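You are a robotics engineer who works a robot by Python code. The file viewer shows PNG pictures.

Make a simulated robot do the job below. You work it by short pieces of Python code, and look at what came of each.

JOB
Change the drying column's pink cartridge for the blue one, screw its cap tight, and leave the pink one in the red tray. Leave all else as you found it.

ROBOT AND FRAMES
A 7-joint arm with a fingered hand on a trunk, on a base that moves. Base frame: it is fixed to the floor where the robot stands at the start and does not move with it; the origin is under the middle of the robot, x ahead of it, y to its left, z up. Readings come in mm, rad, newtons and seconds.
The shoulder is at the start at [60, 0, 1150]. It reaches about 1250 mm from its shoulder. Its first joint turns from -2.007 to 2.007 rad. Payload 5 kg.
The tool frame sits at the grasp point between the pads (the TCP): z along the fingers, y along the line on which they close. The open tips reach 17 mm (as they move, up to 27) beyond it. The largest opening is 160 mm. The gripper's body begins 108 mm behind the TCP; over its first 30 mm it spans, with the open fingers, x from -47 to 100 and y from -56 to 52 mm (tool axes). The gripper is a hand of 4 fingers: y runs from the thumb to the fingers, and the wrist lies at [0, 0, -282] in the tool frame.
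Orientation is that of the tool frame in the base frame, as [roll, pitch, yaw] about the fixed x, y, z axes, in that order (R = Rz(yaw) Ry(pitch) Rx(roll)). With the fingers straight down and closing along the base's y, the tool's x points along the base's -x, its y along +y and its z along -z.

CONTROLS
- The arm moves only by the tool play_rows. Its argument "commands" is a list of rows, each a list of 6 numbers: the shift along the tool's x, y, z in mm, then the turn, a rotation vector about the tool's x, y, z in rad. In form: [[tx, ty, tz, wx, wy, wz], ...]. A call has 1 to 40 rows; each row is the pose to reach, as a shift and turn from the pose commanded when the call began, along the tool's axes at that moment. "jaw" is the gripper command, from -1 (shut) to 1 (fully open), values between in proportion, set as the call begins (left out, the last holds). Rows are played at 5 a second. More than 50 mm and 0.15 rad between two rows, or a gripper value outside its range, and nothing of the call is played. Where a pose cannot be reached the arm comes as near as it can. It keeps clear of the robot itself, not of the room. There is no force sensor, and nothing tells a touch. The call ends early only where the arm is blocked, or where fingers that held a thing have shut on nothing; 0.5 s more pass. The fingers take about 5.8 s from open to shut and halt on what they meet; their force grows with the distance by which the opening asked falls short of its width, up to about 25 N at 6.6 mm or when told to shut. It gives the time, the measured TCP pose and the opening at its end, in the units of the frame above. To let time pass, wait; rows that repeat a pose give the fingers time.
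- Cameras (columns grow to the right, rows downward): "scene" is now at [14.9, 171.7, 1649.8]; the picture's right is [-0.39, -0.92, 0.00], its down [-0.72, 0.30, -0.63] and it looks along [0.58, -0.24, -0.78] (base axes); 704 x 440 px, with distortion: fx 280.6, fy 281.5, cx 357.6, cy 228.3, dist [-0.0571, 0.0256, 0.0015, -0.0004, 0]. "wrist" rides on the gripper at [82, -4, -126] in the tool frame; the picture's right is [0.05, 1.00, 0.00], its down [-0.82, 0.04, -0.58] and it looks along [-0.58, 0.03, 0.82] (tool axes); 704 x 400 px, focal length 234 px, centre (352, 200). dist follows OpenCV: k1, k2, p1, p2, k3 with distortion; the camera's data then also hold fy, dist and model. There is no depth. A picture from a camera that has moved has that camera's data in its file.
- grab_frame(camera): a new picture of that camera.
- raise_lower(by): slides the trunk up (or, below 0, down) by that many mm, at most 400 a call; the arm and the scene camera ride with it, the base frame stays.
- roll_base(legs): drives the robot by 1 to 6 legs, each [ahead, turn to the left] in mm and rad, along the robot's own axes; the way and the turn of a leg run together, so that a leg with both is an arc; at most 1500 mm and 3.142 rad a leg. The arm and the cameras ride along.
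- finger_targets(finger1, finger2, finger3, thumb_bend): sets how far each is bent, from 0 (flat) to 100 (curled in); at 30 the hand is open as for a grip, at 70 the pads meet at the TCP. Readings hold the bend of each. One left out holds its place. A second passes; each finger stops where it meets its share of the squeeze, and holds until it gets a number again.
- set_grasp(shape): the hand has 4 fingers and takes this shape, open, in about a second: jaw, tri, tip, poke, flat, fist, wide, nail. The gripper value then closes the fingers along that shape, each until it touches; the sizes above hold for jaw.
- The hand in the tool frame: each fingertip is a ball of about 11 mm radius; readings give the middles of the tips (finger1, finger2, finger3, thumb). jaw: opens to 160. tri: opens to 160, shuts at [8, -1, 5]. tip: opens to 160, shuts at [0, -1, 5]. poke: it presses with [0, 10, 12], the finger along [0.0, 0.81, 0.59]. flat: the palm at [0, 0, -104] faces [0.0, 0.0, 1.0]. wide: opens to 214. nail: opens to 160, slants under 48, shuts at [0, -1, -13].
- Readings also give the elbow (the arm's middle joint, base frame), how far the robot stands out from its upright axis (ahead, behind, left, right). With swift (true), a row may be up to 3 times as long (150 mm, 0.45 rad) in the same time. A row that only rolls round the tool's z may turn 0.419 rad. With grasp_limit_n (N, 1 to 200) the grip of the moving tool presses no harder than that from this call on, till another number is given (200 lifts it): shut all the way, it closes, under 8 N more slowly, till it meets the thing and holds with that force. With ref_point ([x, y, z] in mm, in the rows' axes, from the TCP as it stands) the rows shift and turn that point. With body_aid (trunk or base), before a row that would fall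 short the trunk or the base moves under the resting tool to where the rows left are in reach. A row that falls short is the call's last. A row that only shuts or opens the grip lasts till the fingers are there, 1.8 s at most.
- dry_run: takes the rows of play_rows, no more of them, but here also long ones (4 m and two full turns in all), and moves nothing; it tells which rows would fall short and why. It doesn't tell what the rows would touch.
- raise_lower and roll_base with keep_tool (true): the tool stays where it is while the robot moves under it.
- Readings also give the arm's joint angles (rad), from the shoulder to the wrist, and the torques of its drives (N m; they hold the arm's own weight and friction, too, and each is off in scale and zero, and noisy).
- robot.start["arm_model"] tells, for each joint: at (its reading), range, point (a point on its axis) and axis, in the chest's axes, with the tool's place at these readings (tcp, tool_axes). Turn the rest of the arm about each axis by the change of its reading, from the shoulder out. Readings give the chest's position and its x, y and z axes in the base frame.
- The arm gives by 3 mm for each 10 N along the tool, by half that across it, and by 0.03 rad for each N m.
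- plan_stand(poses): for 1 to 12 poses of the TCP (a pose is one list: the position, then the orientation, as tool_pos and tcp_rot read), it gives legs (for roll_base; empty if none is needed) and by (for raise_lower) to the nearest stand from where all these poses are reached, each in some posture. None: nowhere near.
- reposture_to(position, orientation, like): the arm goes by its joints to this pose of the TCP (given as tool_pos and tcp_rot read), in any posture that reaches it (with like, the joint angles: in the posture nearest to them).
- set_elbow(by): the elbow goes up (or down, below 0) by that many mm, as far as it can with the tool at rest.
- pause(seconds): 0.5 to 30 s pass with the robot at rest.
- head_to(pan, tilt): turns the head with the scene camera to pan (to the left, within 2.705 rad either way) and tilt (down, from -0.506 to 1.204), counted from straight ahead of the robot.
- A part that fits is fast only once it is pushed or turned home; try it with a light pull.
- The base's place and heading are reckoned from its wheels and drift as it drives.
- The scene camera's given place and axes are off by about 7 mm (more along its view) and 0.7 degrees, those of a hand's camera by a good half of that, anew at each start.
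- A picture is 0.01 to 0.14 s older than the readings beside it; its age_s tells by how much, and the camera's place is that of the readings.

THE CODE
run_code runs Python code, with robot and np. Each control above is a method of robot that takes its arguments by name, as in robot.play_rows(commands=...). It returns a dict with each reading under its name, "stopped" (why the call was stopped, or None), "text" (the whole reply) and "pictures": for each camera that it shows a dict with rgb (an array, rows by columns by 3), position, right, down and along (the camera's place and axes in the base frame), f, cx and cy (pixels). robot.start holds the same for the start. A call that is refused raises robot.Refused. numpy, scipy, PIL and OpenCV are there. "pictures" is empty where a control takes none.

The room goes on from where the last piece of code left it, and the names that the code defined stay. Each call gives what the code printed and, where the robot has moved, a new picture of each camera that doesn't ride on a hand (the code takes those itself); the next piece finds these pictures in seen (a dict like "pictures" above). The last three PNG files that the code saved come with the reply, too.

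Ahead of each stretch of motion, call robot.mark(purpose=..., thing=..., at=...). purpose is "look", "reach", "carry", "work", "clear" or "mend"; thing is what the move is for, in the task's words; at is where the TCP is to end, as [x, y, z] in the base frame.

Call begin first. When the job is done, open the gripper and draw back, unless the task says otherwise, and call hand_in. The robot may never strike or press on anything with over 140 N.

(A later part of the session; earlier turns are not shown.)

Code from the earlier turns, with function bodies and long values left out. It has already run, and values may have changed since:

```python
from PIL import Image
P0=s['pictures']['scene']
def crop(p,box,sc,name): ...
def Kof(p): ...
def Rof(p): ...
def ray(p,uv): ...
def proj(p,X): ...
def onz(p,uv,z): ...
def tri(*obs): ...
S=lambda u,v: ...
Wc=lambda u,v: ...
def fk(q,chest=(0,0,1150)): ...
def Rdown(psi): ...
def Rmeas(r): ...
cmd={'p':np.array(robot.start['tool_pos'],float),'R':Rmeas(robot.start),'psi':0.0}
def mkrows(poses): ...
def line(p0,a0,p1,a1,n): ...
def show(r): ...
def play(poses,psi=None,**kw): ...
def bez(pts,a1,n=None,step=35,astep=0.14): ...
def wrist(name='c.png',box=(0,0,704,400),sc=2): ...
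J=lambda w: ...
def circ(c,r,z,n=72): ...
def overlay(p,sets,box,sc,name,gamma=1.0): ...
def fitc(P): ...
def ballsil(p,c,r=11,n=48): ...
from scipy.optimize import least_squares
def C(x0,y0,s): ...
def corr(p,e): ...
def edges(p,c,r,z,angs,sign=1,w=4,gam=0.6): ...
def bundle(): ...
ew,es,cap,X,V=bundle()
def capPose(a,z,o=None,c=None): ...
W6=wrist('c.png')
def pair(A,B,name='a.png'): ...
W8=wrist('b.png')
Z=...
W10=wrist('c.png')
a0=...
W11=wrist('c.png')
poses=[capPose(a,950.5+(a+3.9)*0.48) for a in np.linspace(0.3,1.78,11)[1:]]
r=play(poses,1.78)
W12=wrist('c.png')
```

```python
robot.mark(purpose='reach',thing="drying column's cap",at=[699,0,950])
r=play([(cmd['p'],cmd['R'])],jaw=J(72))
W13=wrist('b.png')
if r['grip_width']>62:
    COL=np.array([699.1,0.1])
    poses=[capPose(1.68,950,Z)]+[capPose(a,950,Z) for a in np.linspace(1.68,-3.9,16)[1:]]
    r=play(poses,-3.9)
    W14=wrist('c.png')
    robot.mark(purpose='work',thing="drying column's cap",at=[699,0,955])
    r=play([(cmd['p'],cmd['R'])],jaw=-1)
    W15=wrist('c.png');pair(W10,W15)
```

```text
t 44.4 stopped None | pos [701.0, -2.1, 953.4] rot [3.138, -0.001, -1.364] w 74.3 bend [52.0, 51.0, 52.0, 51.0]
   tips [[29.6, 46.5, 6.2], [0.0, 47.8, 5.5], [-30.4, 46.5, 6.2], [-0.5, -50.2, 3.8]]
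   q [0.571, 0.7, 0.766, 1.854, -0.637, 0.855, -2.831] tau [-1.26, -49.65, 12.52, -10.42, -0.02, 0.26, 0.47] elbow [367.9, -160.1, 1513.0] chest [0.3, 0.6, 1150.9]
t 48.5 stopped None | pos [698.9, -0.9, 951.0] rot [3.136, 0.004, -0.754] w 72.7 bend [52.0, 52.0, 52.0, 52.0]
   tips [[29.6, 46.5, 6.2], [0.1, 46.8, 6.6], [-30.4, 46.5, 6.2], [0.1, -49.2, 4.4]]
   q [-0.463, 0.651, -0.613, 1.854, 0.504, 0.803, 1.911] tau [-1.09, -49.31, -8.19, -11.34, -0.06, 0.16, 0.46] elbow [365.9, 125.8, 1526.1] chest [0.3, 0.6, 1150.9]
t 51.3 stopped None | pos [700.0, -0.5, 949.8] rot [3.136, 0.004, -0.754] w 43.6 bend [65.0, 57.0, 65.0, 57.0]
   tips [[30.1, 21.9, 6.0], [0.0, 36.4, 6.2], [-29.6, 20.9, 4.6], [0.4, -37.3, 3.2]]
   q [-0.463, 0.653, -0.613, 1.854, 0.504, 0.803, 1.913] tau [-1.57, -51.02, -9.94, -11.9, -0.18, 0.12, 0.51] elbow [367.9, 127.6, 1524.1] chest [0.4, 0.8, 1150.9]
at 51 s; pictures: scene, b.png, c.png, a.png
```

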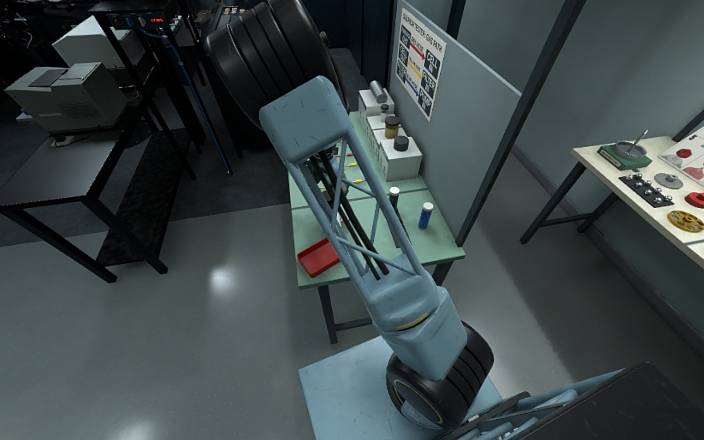

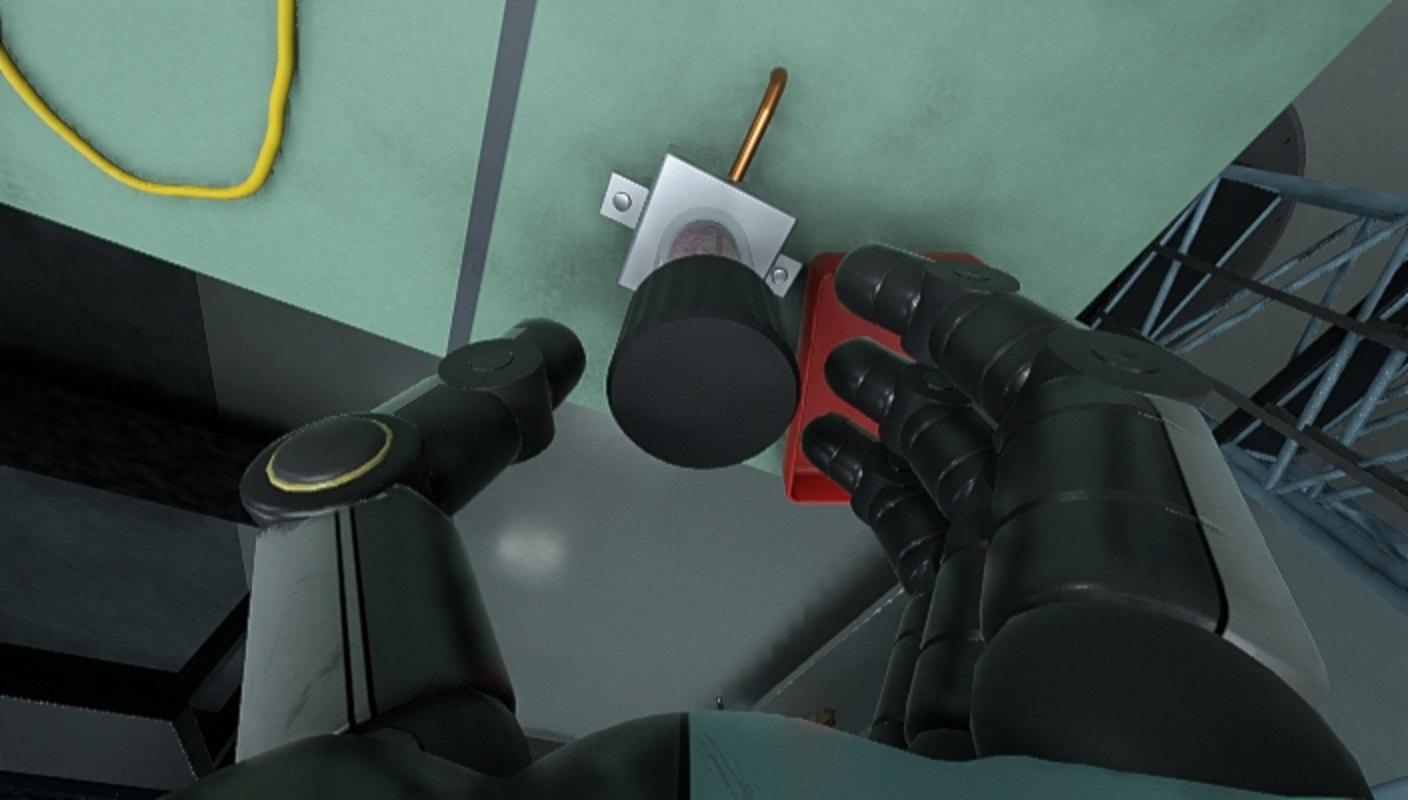

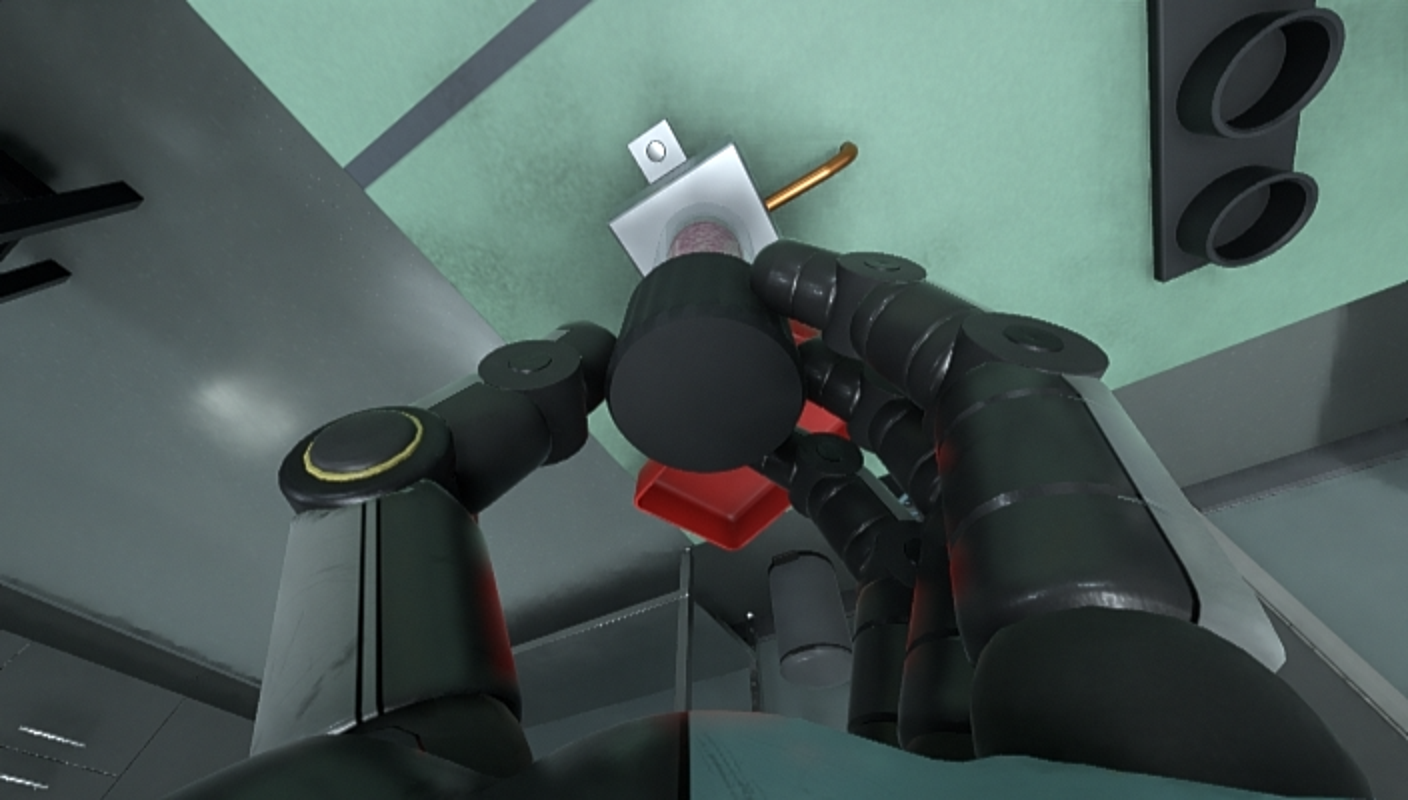

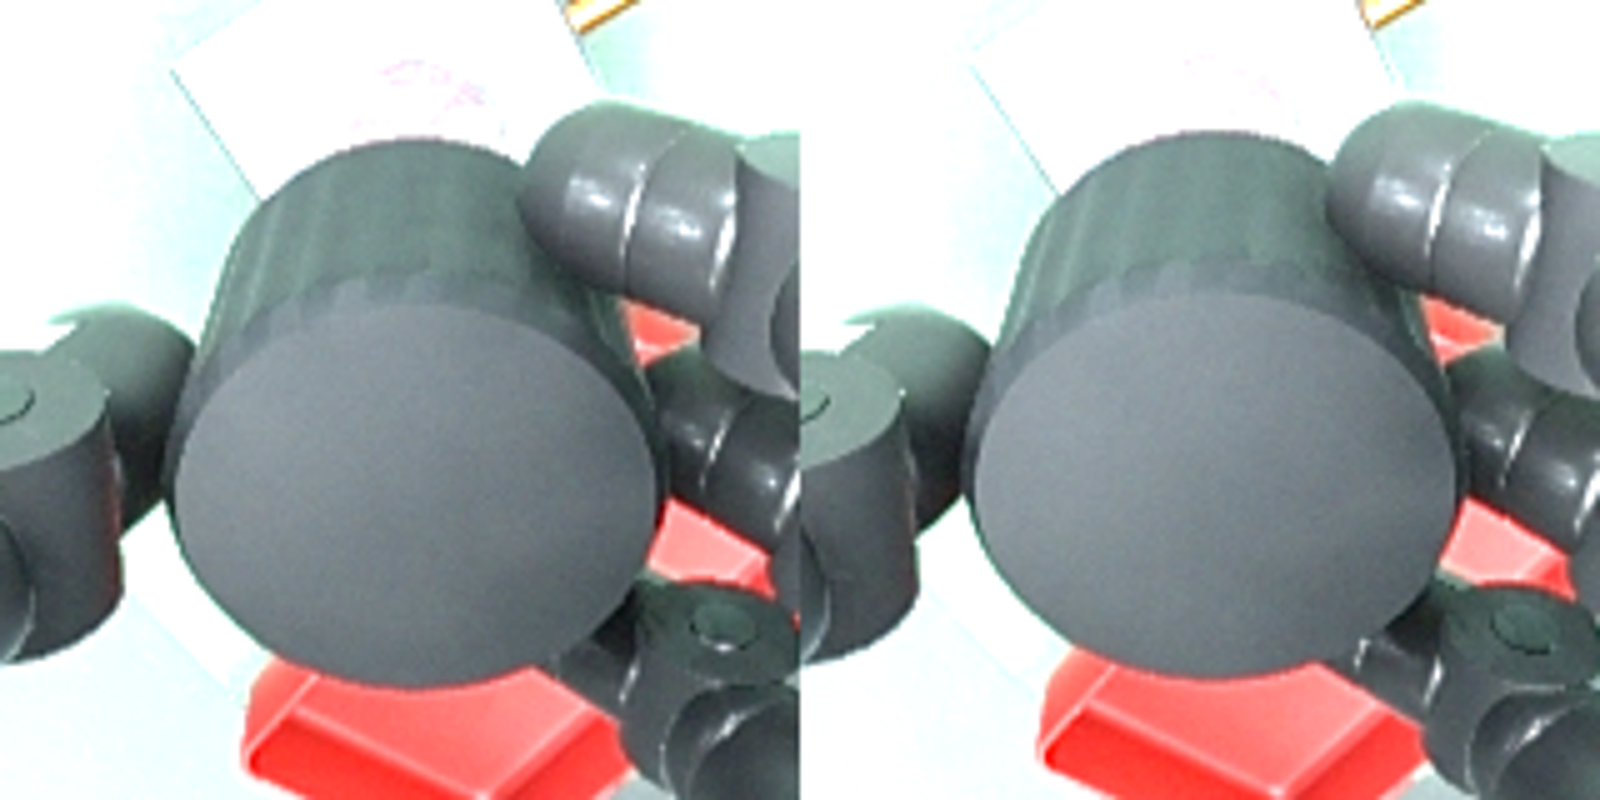

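```python
OC=np.array([0,0.2,0]);COL=np.array([699.3,0.1])
a0=-3.9
for a1 in (-1.9,0.0,1.75):
    poses=[capPose(a,953.8+(a+3.9)*0.48) for a in np.linspace(a0,a1,15)[1:]]
    r=play(poses,a1);a0=a1
    lag=cmd['p'][2]-r['tool_pos'][2];print('lag',lag)
    if lag<1.8 or r['joint torques'][1]>-54 or r['stopped']:break
W16=wrist('c.png');pair(W15,W16)
```

```text
t 54.7 stopped None | pos [699.9, 0.0, 949.8] rot [3.139, 0.006, 1.246] w 42.2 bend [65.0, 57.0, 65.0, 57.0]
   tips [[30.1, 21.9, 6.0], [0.1, 36.1, 6.4], [-30.2, 20.2, 5.9], [-0.3, -38.1, 3.7]]
   q [-0.096, 0.565, -0.122, 1.857, 0.093, 0.724, 0.25] tau [-0.64, -62.15, -1.9, -16.22, -0.09, -0.45, 0.38] elbow [360.3, 20.4, 1549.4] chest [0.8, 0.6, 1150.9]
lag 4.960000000000036
t 57.8 stopped None | pos [700.6, 0.4, 952.1] rot [3.139, 0.0, -3.138] w 41.6 bend [65.0, 57.0, 65.0, 57.0]
   tips [[30.1, 21.9, 6.0], [0.1, 37.0, 7.0], [-30.2, 20.2, 5.9], [-0.3, -38.1, 3.7]]
   q [0.274, 0.588, 0.353, 1.857, -0.283, 0.745, -1.34] tau [0.1, -60.48, 4.69, -15.43, -0.4, 0.25, 0.47] elbow [362.5, -69.7, 1542.7] chest [0.8, 0.8, 1150.9]
lag 3.571999999999889
t 61.0 stopped None | pos [699.1, 1.1, 952.0] rot [3.139, 0.002, -1.387] w 41.7 bend [65.0, 57.0, 65.0, 57.0]
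   tips [[30.1, 21.9, 6.0], [0.0, 36.0, 6.5], [-30.2, 20.2, 5.9], [-0.3, -38.1, 3.7]]
   q [0.562, 0.695, 0.754, 1.855, -0.625, 0.848, -2.815] tau [0.66, -60.42, 13.55, -14.99, -0.54, 0.31, 0.42] elbow [369.5, -161.3, 1514.5] chest [0.6, 0.8, 1150.5]
lag 4.511999999999944
at 61 s; pictures: scene, c.png, a.png
```

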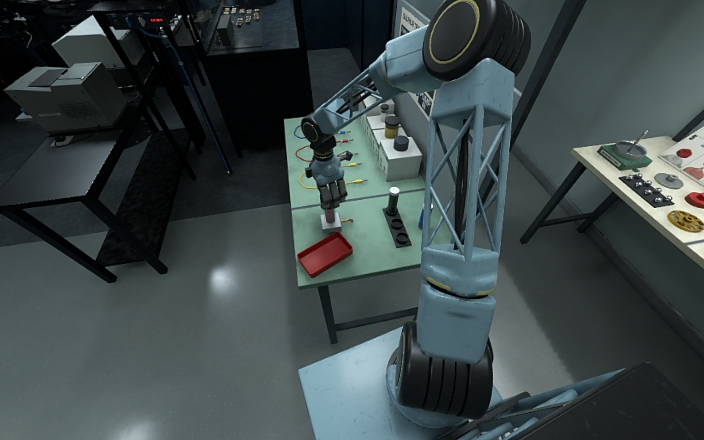

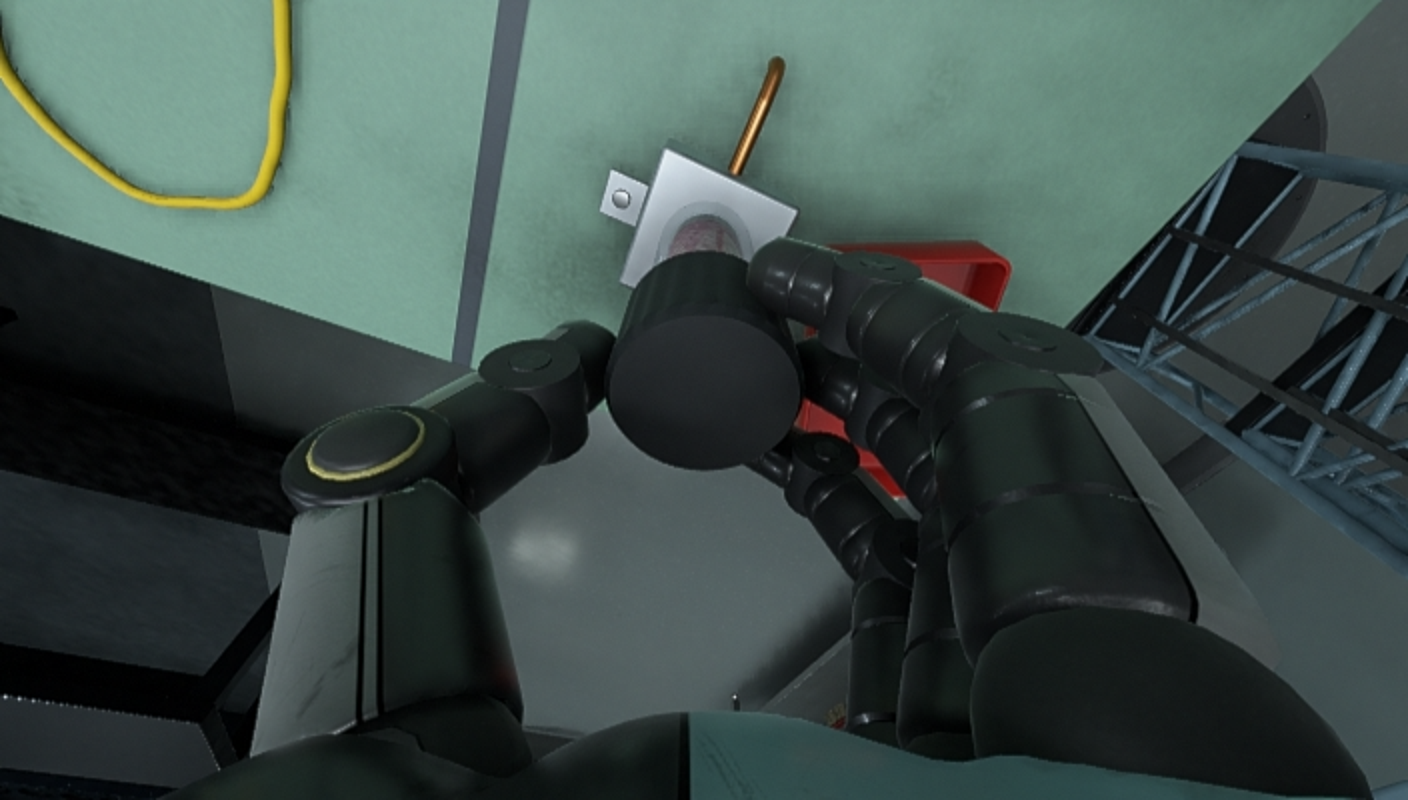

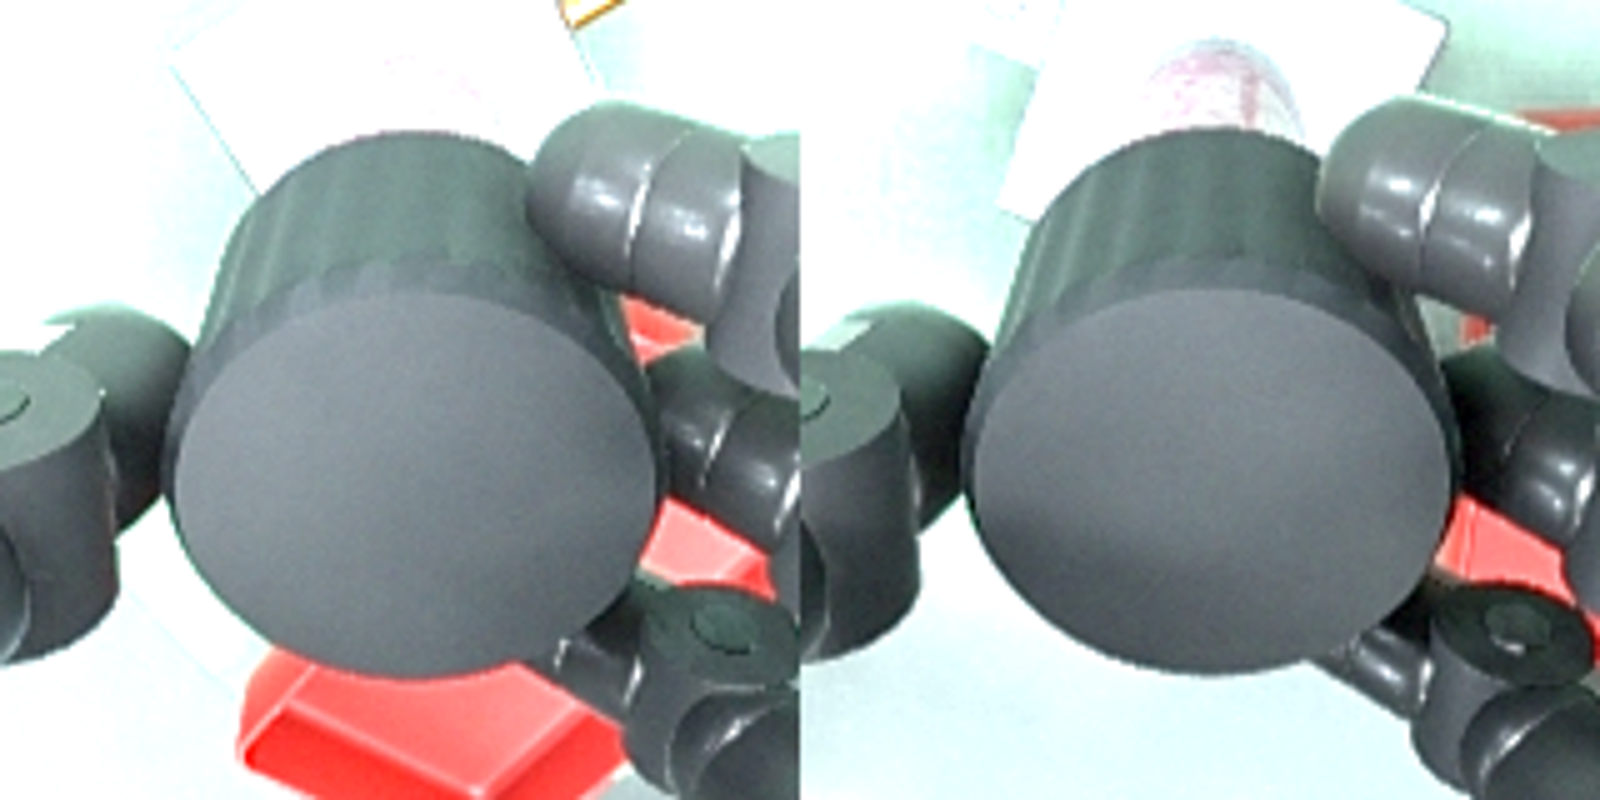

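```python
def capfit(W,R0=27.2,z0=None,c0=(699.3,-0.5)):
    p=corr(W,ew);x=np.array([*c0,z0 or W['tp'][2]+17])
    tx=W['tR'][:,0];aa=np.arctan2(tx[1],tx[0])
    for w in (4,2):
        E=np.vstack([edges(p,x,R0,x[2],aa+np.linspace(-1.0,1.0,21),sign=-1,w=w),edges(p,x,R0,x[2],aa+np.pi+np.linspace(-0.5,0.5,15),sign=1,w=w)])
        s=least_squares(lambda x:[np.linalg.norm(onz(p,uv,x[2])[:2]-x[:2])-R0 for uv in E],x,loss='soft_l1',f_scale=0.2);x=s.x
    return x,np.std(s.fun)
for n in (2,3,4,6,7,8,9,10,11,12,13,14,15,16):
    W=globals()['W%d'%n];x,sd=capfit(W,z0=961 if n==2 else None);print(n,W['tp'],x,round(sd,2))
im=np.hstack([P['rgb'][180:245,305:365] for P in (P0,seen['scene'])])
Image.fromarray(im).resize((1440,780),Image.BICUBIC).save('a.png')
im=np.hstack([W['rgb'][60:250,290:420] for W in (W8,W13,W16)])
Image.fromarray(im).resize((390*4,190*4),Image.BICUBIC).save('b.png')
```

```text
2 [704.5  -0.5 989.2] [699.176  -0.69  960.764] 0.11
3 [698.9  -1.3 945.3] [700.078  -1.49  961.511] 0.07
4 [699.8  -3.5 944. ] [701.001  -0.467 962.145] 0.09
6 [699.   -2.3 946.6] [699.828  -0.644 964.481] 0.26
7 [698.3  -2.8 946.6] [699.753  -0.2   961.644] 0.23
8 [698.4  -2.3 946.4] [700.528   0.263 962.792] 0.21
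9 [700.6  -1.  945.8] [700.091   0.905 962.623] 0.13
10 [700.7  -1.  945.3] [700.452  -0.981 962.856] 0.18
11 [699.4  -1.  948.1] [700.23    0.525 964.924] 0.08
12 [700.7  -1.  949.4] [698.761  -0.544 966.192] 0.25
13 [701.   -2.1 953.4] [701.597  -5.713 977.592] 0.83
14 [698.9  -0.9 951. ] [696.369  -1.141 963.309] 1.04
15 [700.   -0.5 949.8] [700.204  -0.097 963.899] 0.11
16 [699.1   1.1 952. ] [698.577   0.727 966.345] 0.11
at 61 s; pictures: a.png, b.png
```

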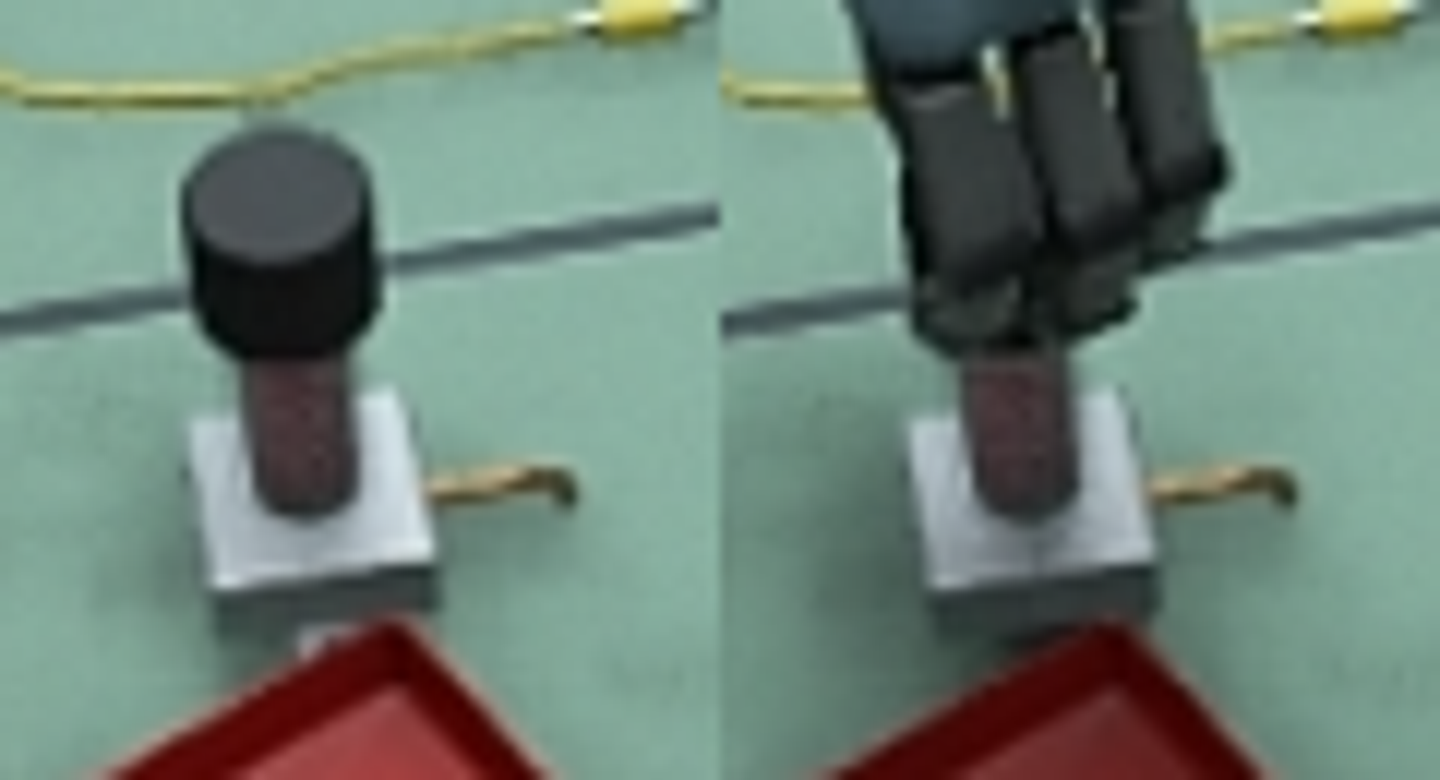

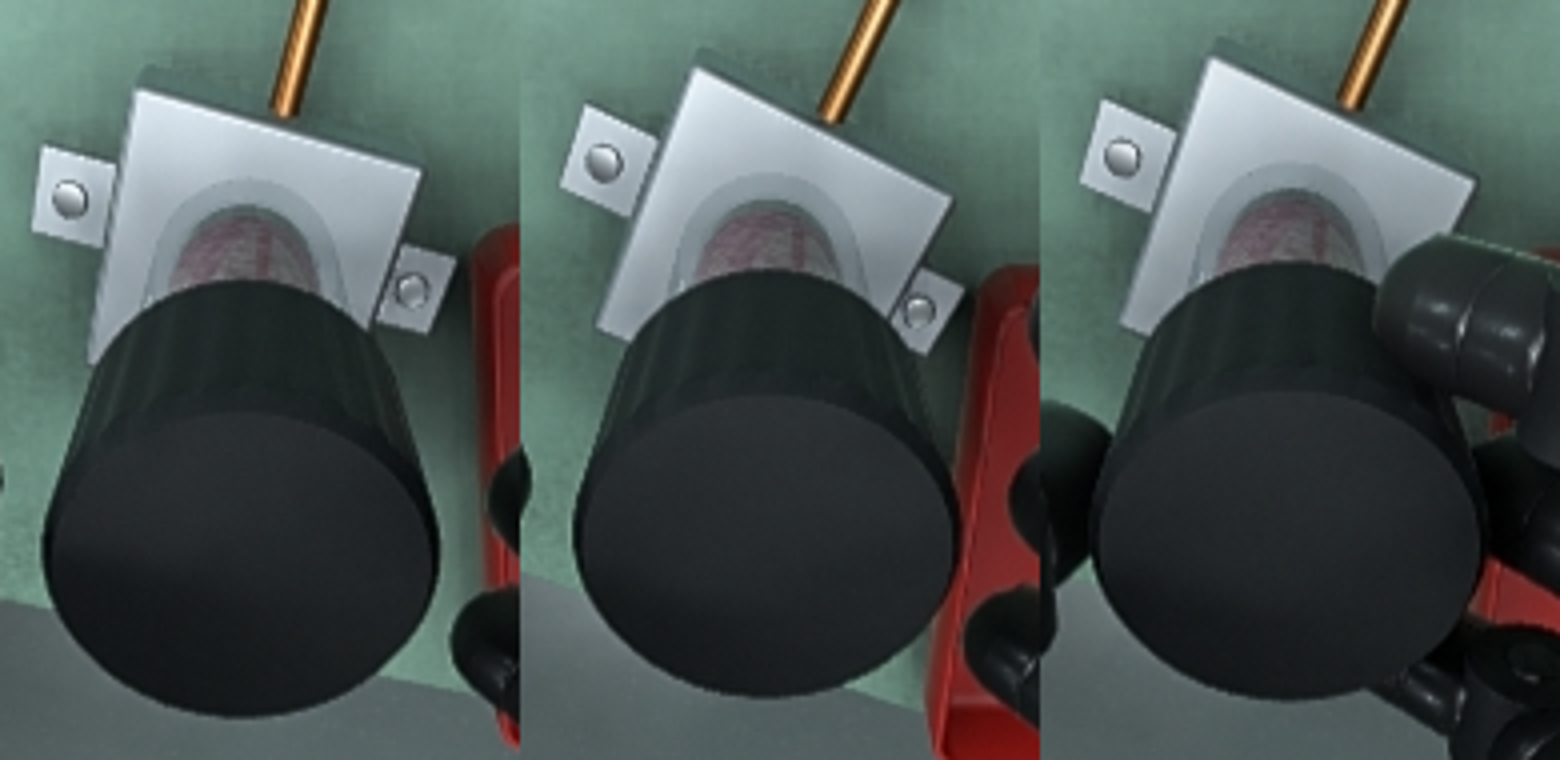

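```python
robot.mark(purpose='reach',thing="drying column's cap",at=[699,0,951])
r=play([(cmd['p'],cmd['R'])],jaw=J(72))
W17=wrist('b.png')
assert r['grip_width']>62
poses=[capPose(1.65,951,Z)]+[capPose(a,951,Z) for a in np.linspace(1.65,-3.9,16)[1:]]
r=play(poses,-3.9)
W18=wrist('c.png')
robot.mark(purpose='work',thing="drying column's cap",at=[699,0,956])
r=play([(cmd['p'],cmd['R'])],jaw=-1)
W19=wrist('c.png')
a0=-3.9
for a1 in (-1.9,0.0,1.75):
    poses=[capPose(a,954.8+(a+3.9)*0.42) for a in np.linspace(a0,a1,15)[1:]]
    r=play(poses,a1);a0=a1
    lag=cmd['p'][2]-r['tool_pos'][2];print('lag',lag)
    if lag<1.8 or r['joint torques'][1]>-54 or r['stopped']:break
W20=wrist('c.png');pair(W19,W20)
```

```text
t 62.7 stopped None | pos [699.6, 0.1, 956.3] rot [-3.141, -0.003, -1.389] w 74.4 bend [52.0, 51.0, 52.0, 51.0]
   tips [[29.4, 45.3, 5.8], [0.2, 48.7, 6.0], [-29.9, 45.6, 6.2], [0.3, -50.5, 4.2]]
   q [0.564, 0.689, 0.756, 1.857, -0.623, 0.848, -2.815] tau [-1.11, -49.39, 12.29, -11.06, -0.06, 0.17, 0.45] elbow [364.8, -157.6, 1516.0] chest [-0.4, -0.5, 1150.7]
t 66.4 stopped None | pos [699.6, -1.5, 950.8] rot [3.141, 0.002, -0.767] w 72.5 bend [52.0, 52.0, 52.0, 52.0]
   tips [[29.4, 45.3, 5.8], [0.3, 47.3, 6.9], [-29.9, 45.6, 6.2], [-0.2, -49.1, 3.8]]
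   q [-0.468, 0.649, -0.621, 1.857, 0.515, 0.801, 1.913] tau [-2.2, -49.96, -8.15, -11.37, -0.02, 0.24, 0.3] elbow [366.7, 125.2, 1525.2] chest [-0.2, -0.8, 1150.7]
t 69.0 stopped None | pos [699.9, -0.2, 951.0] rot [-3.142, 0.002, -0.763] w 42.2 bend [65.0, 57.0, 65.0, 57.0]
   tips [[29.9, 19.9, 5.7], [-0.1, 36.8, 6.2], [-29.9, 20.9, 5.8], [0.7, -38.2, 3.0]]
   q [-0.469, 0.651, -0.621, 1.855, 0.511, 0.803, 1.911] tau [-1.18, -50.57, -9.29, -10.84, -0.06, 0.19, 0.43] elbow [366.9, 127.7, 1526.9] chest [-0.3, -0.4, 1150.7]
t 72.3 stopped None | pos [700.8, 0.7, 954.3] rot [-3.141, -0.001, 1.246] w 41.0 bend [65.0, 57.0, 65.0, 57.0]
   tips [[29.9, 19.9, 5.7], [-0.3, 36.9, 7.3], [-29.9, 20.9, 5.8], [0.7, -38.2, 3.0]]
   q [-0.098, 0.559, -0.126, 1.859, 0.101, 0.728, 0.241] tau [-2.15, -51.49, -1.04, -10.67, -0.15, 0.6, 0.41] elbow [359.1, 22.0, 1553.2] chest [-0.4, -0.6, 1150.7]
lag 1.3400000000000318
at 72 s; pictures: scene, b.png, c.png, a.png
```

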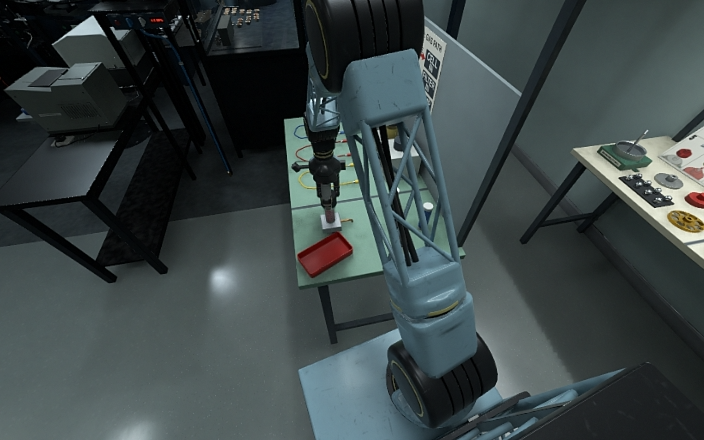

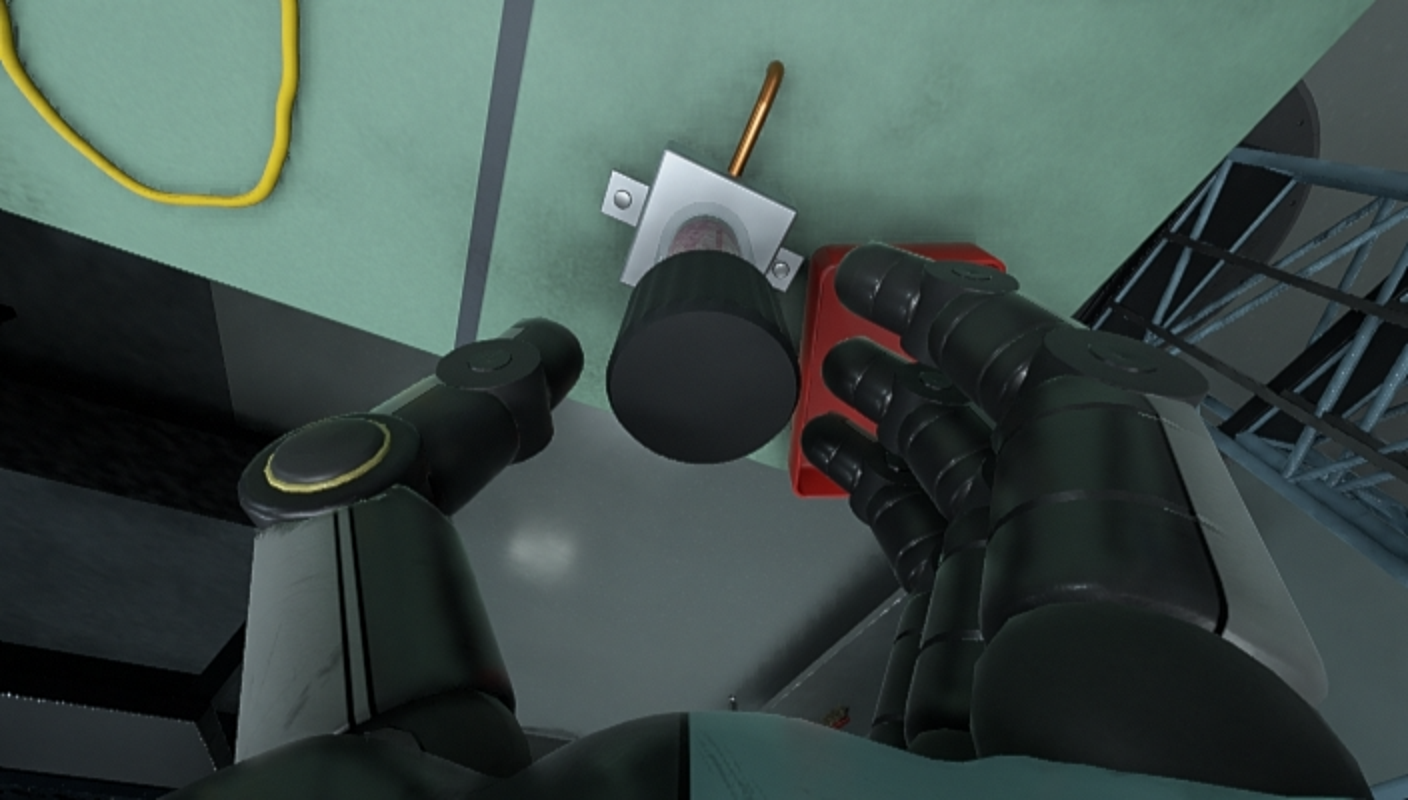

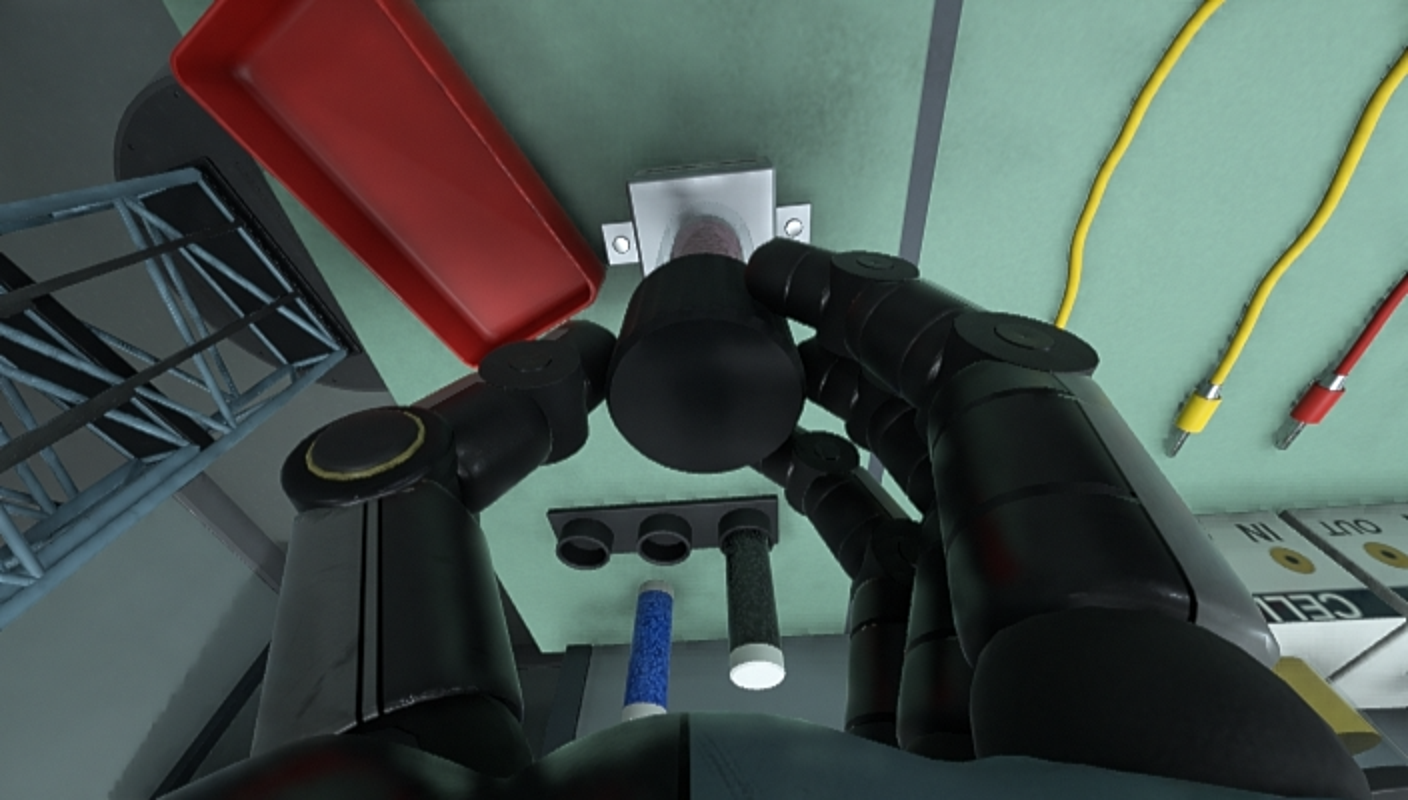

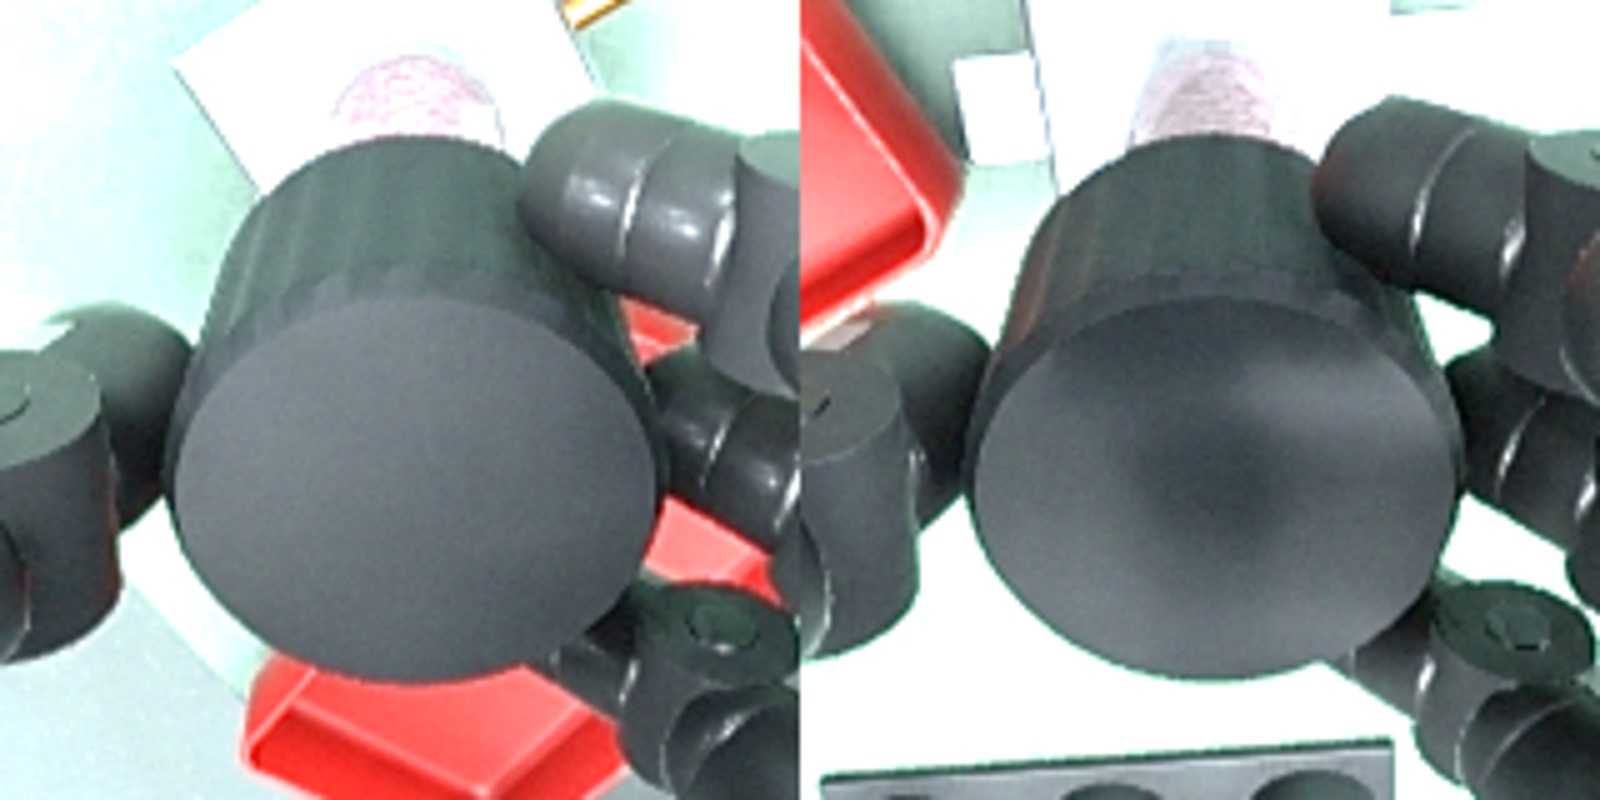

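```python
CAPSPOT=np.array([570,-118])
robot.mark(purpose='carry',thing="drying column's cap",at=[570,-118,830])
r=play([capPose(-1.9,z) for z in (960,968,980,995,1012)])
W21=wrist('c.png')
P21=robot.grab_frame(camera='scene')['pictures']['scene'];crop(P21,(295,160,375,245),10,'a.png')
```

```text
t 73.8 stopped None | pos [699.8, -1.3, 1012.1] rot [3.139, -0.001, 1.241] w 41.0 bend [65.0, 57.0, 65.0, 57.0]
   tips [[29.9, 19.9, 5.7], [-0.3, 36.9, 7.3], [-29.9, 20.9, 5.8], [0.7, -38.2, 3.0]]
   q [-0.106, 0.485, -0.138, 1.829, 0.086, 0.831, 0.257] tau [-1.45, -49.66, -1.47, -13.24, -0.11, 0.14, 0.49] elbow [332.9, 22.3, 1573.3] chest [-0.2, -0.3, 1150.7]
at 74 s; pictures: scene, c.png, a.png
```

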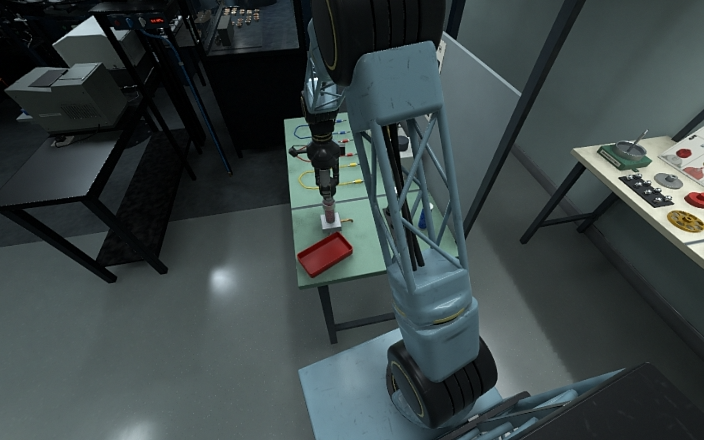

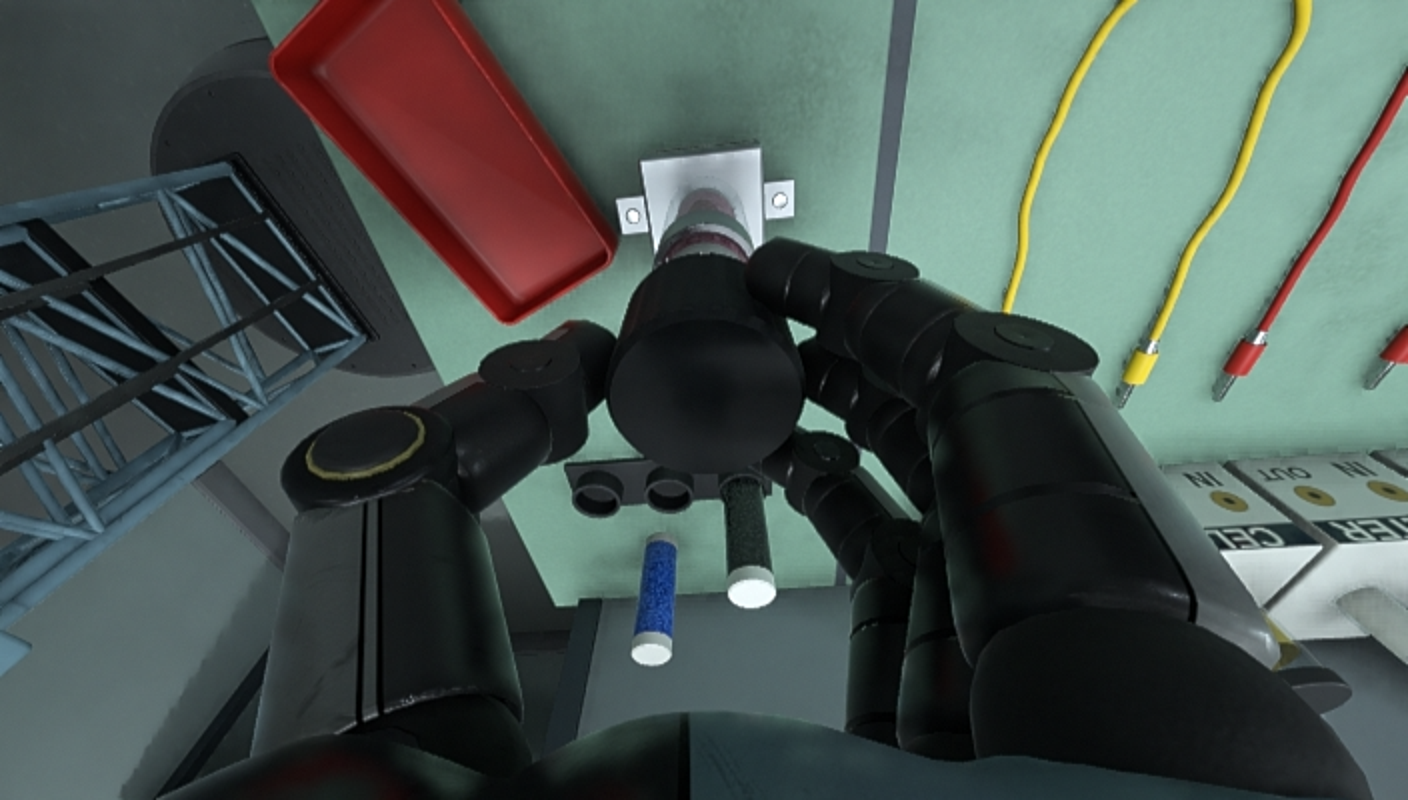

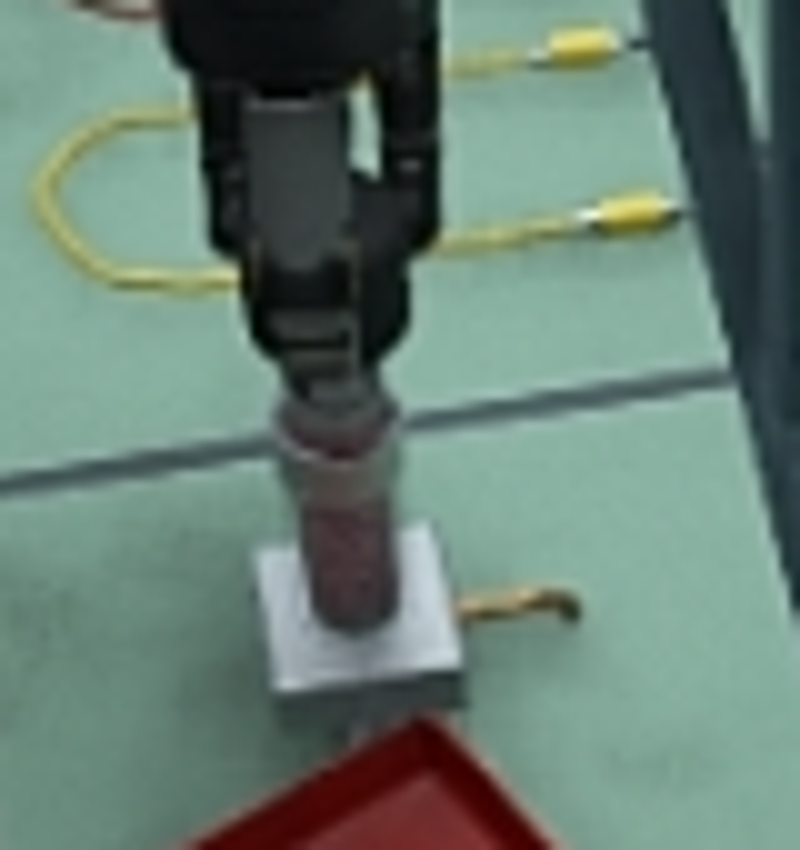

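```python
poses=bez([[620,-80,1030],[570,-118,1000],[570,-118,850]],-1.8)+[(np.array([570,-118,z]),Rdown(-1.8)) for z in (840,834,831)]
r=play(poses,-1.8)
W22=wrist('c.png')
```

```text
t 76.5 stopped None | pos [569.7, -118.0, 829.4] rot [-3.138, -0.002, 1.341] w 41.0 bend [65.0, 57.0, 65.0, 57.0]
   tips [[29.9, 19.9, 5.7], [-0.3, 36.9, 7.3], [-29.9, 20.9, 5.8], [0.7, -38.2, 3.0]]
   q [0.145, 0.627, -0.098, 2.168, 0.166, 0.358, -0.148] tau [-0.55, -48.91, -0.08, -7.4, 0.0, 0.02, 0.42] elbow [382.8, -51.3, 1530.0] chest [-0.3, -0.5, 1150.6]
at 77 s; pictures: scene, c.png
```

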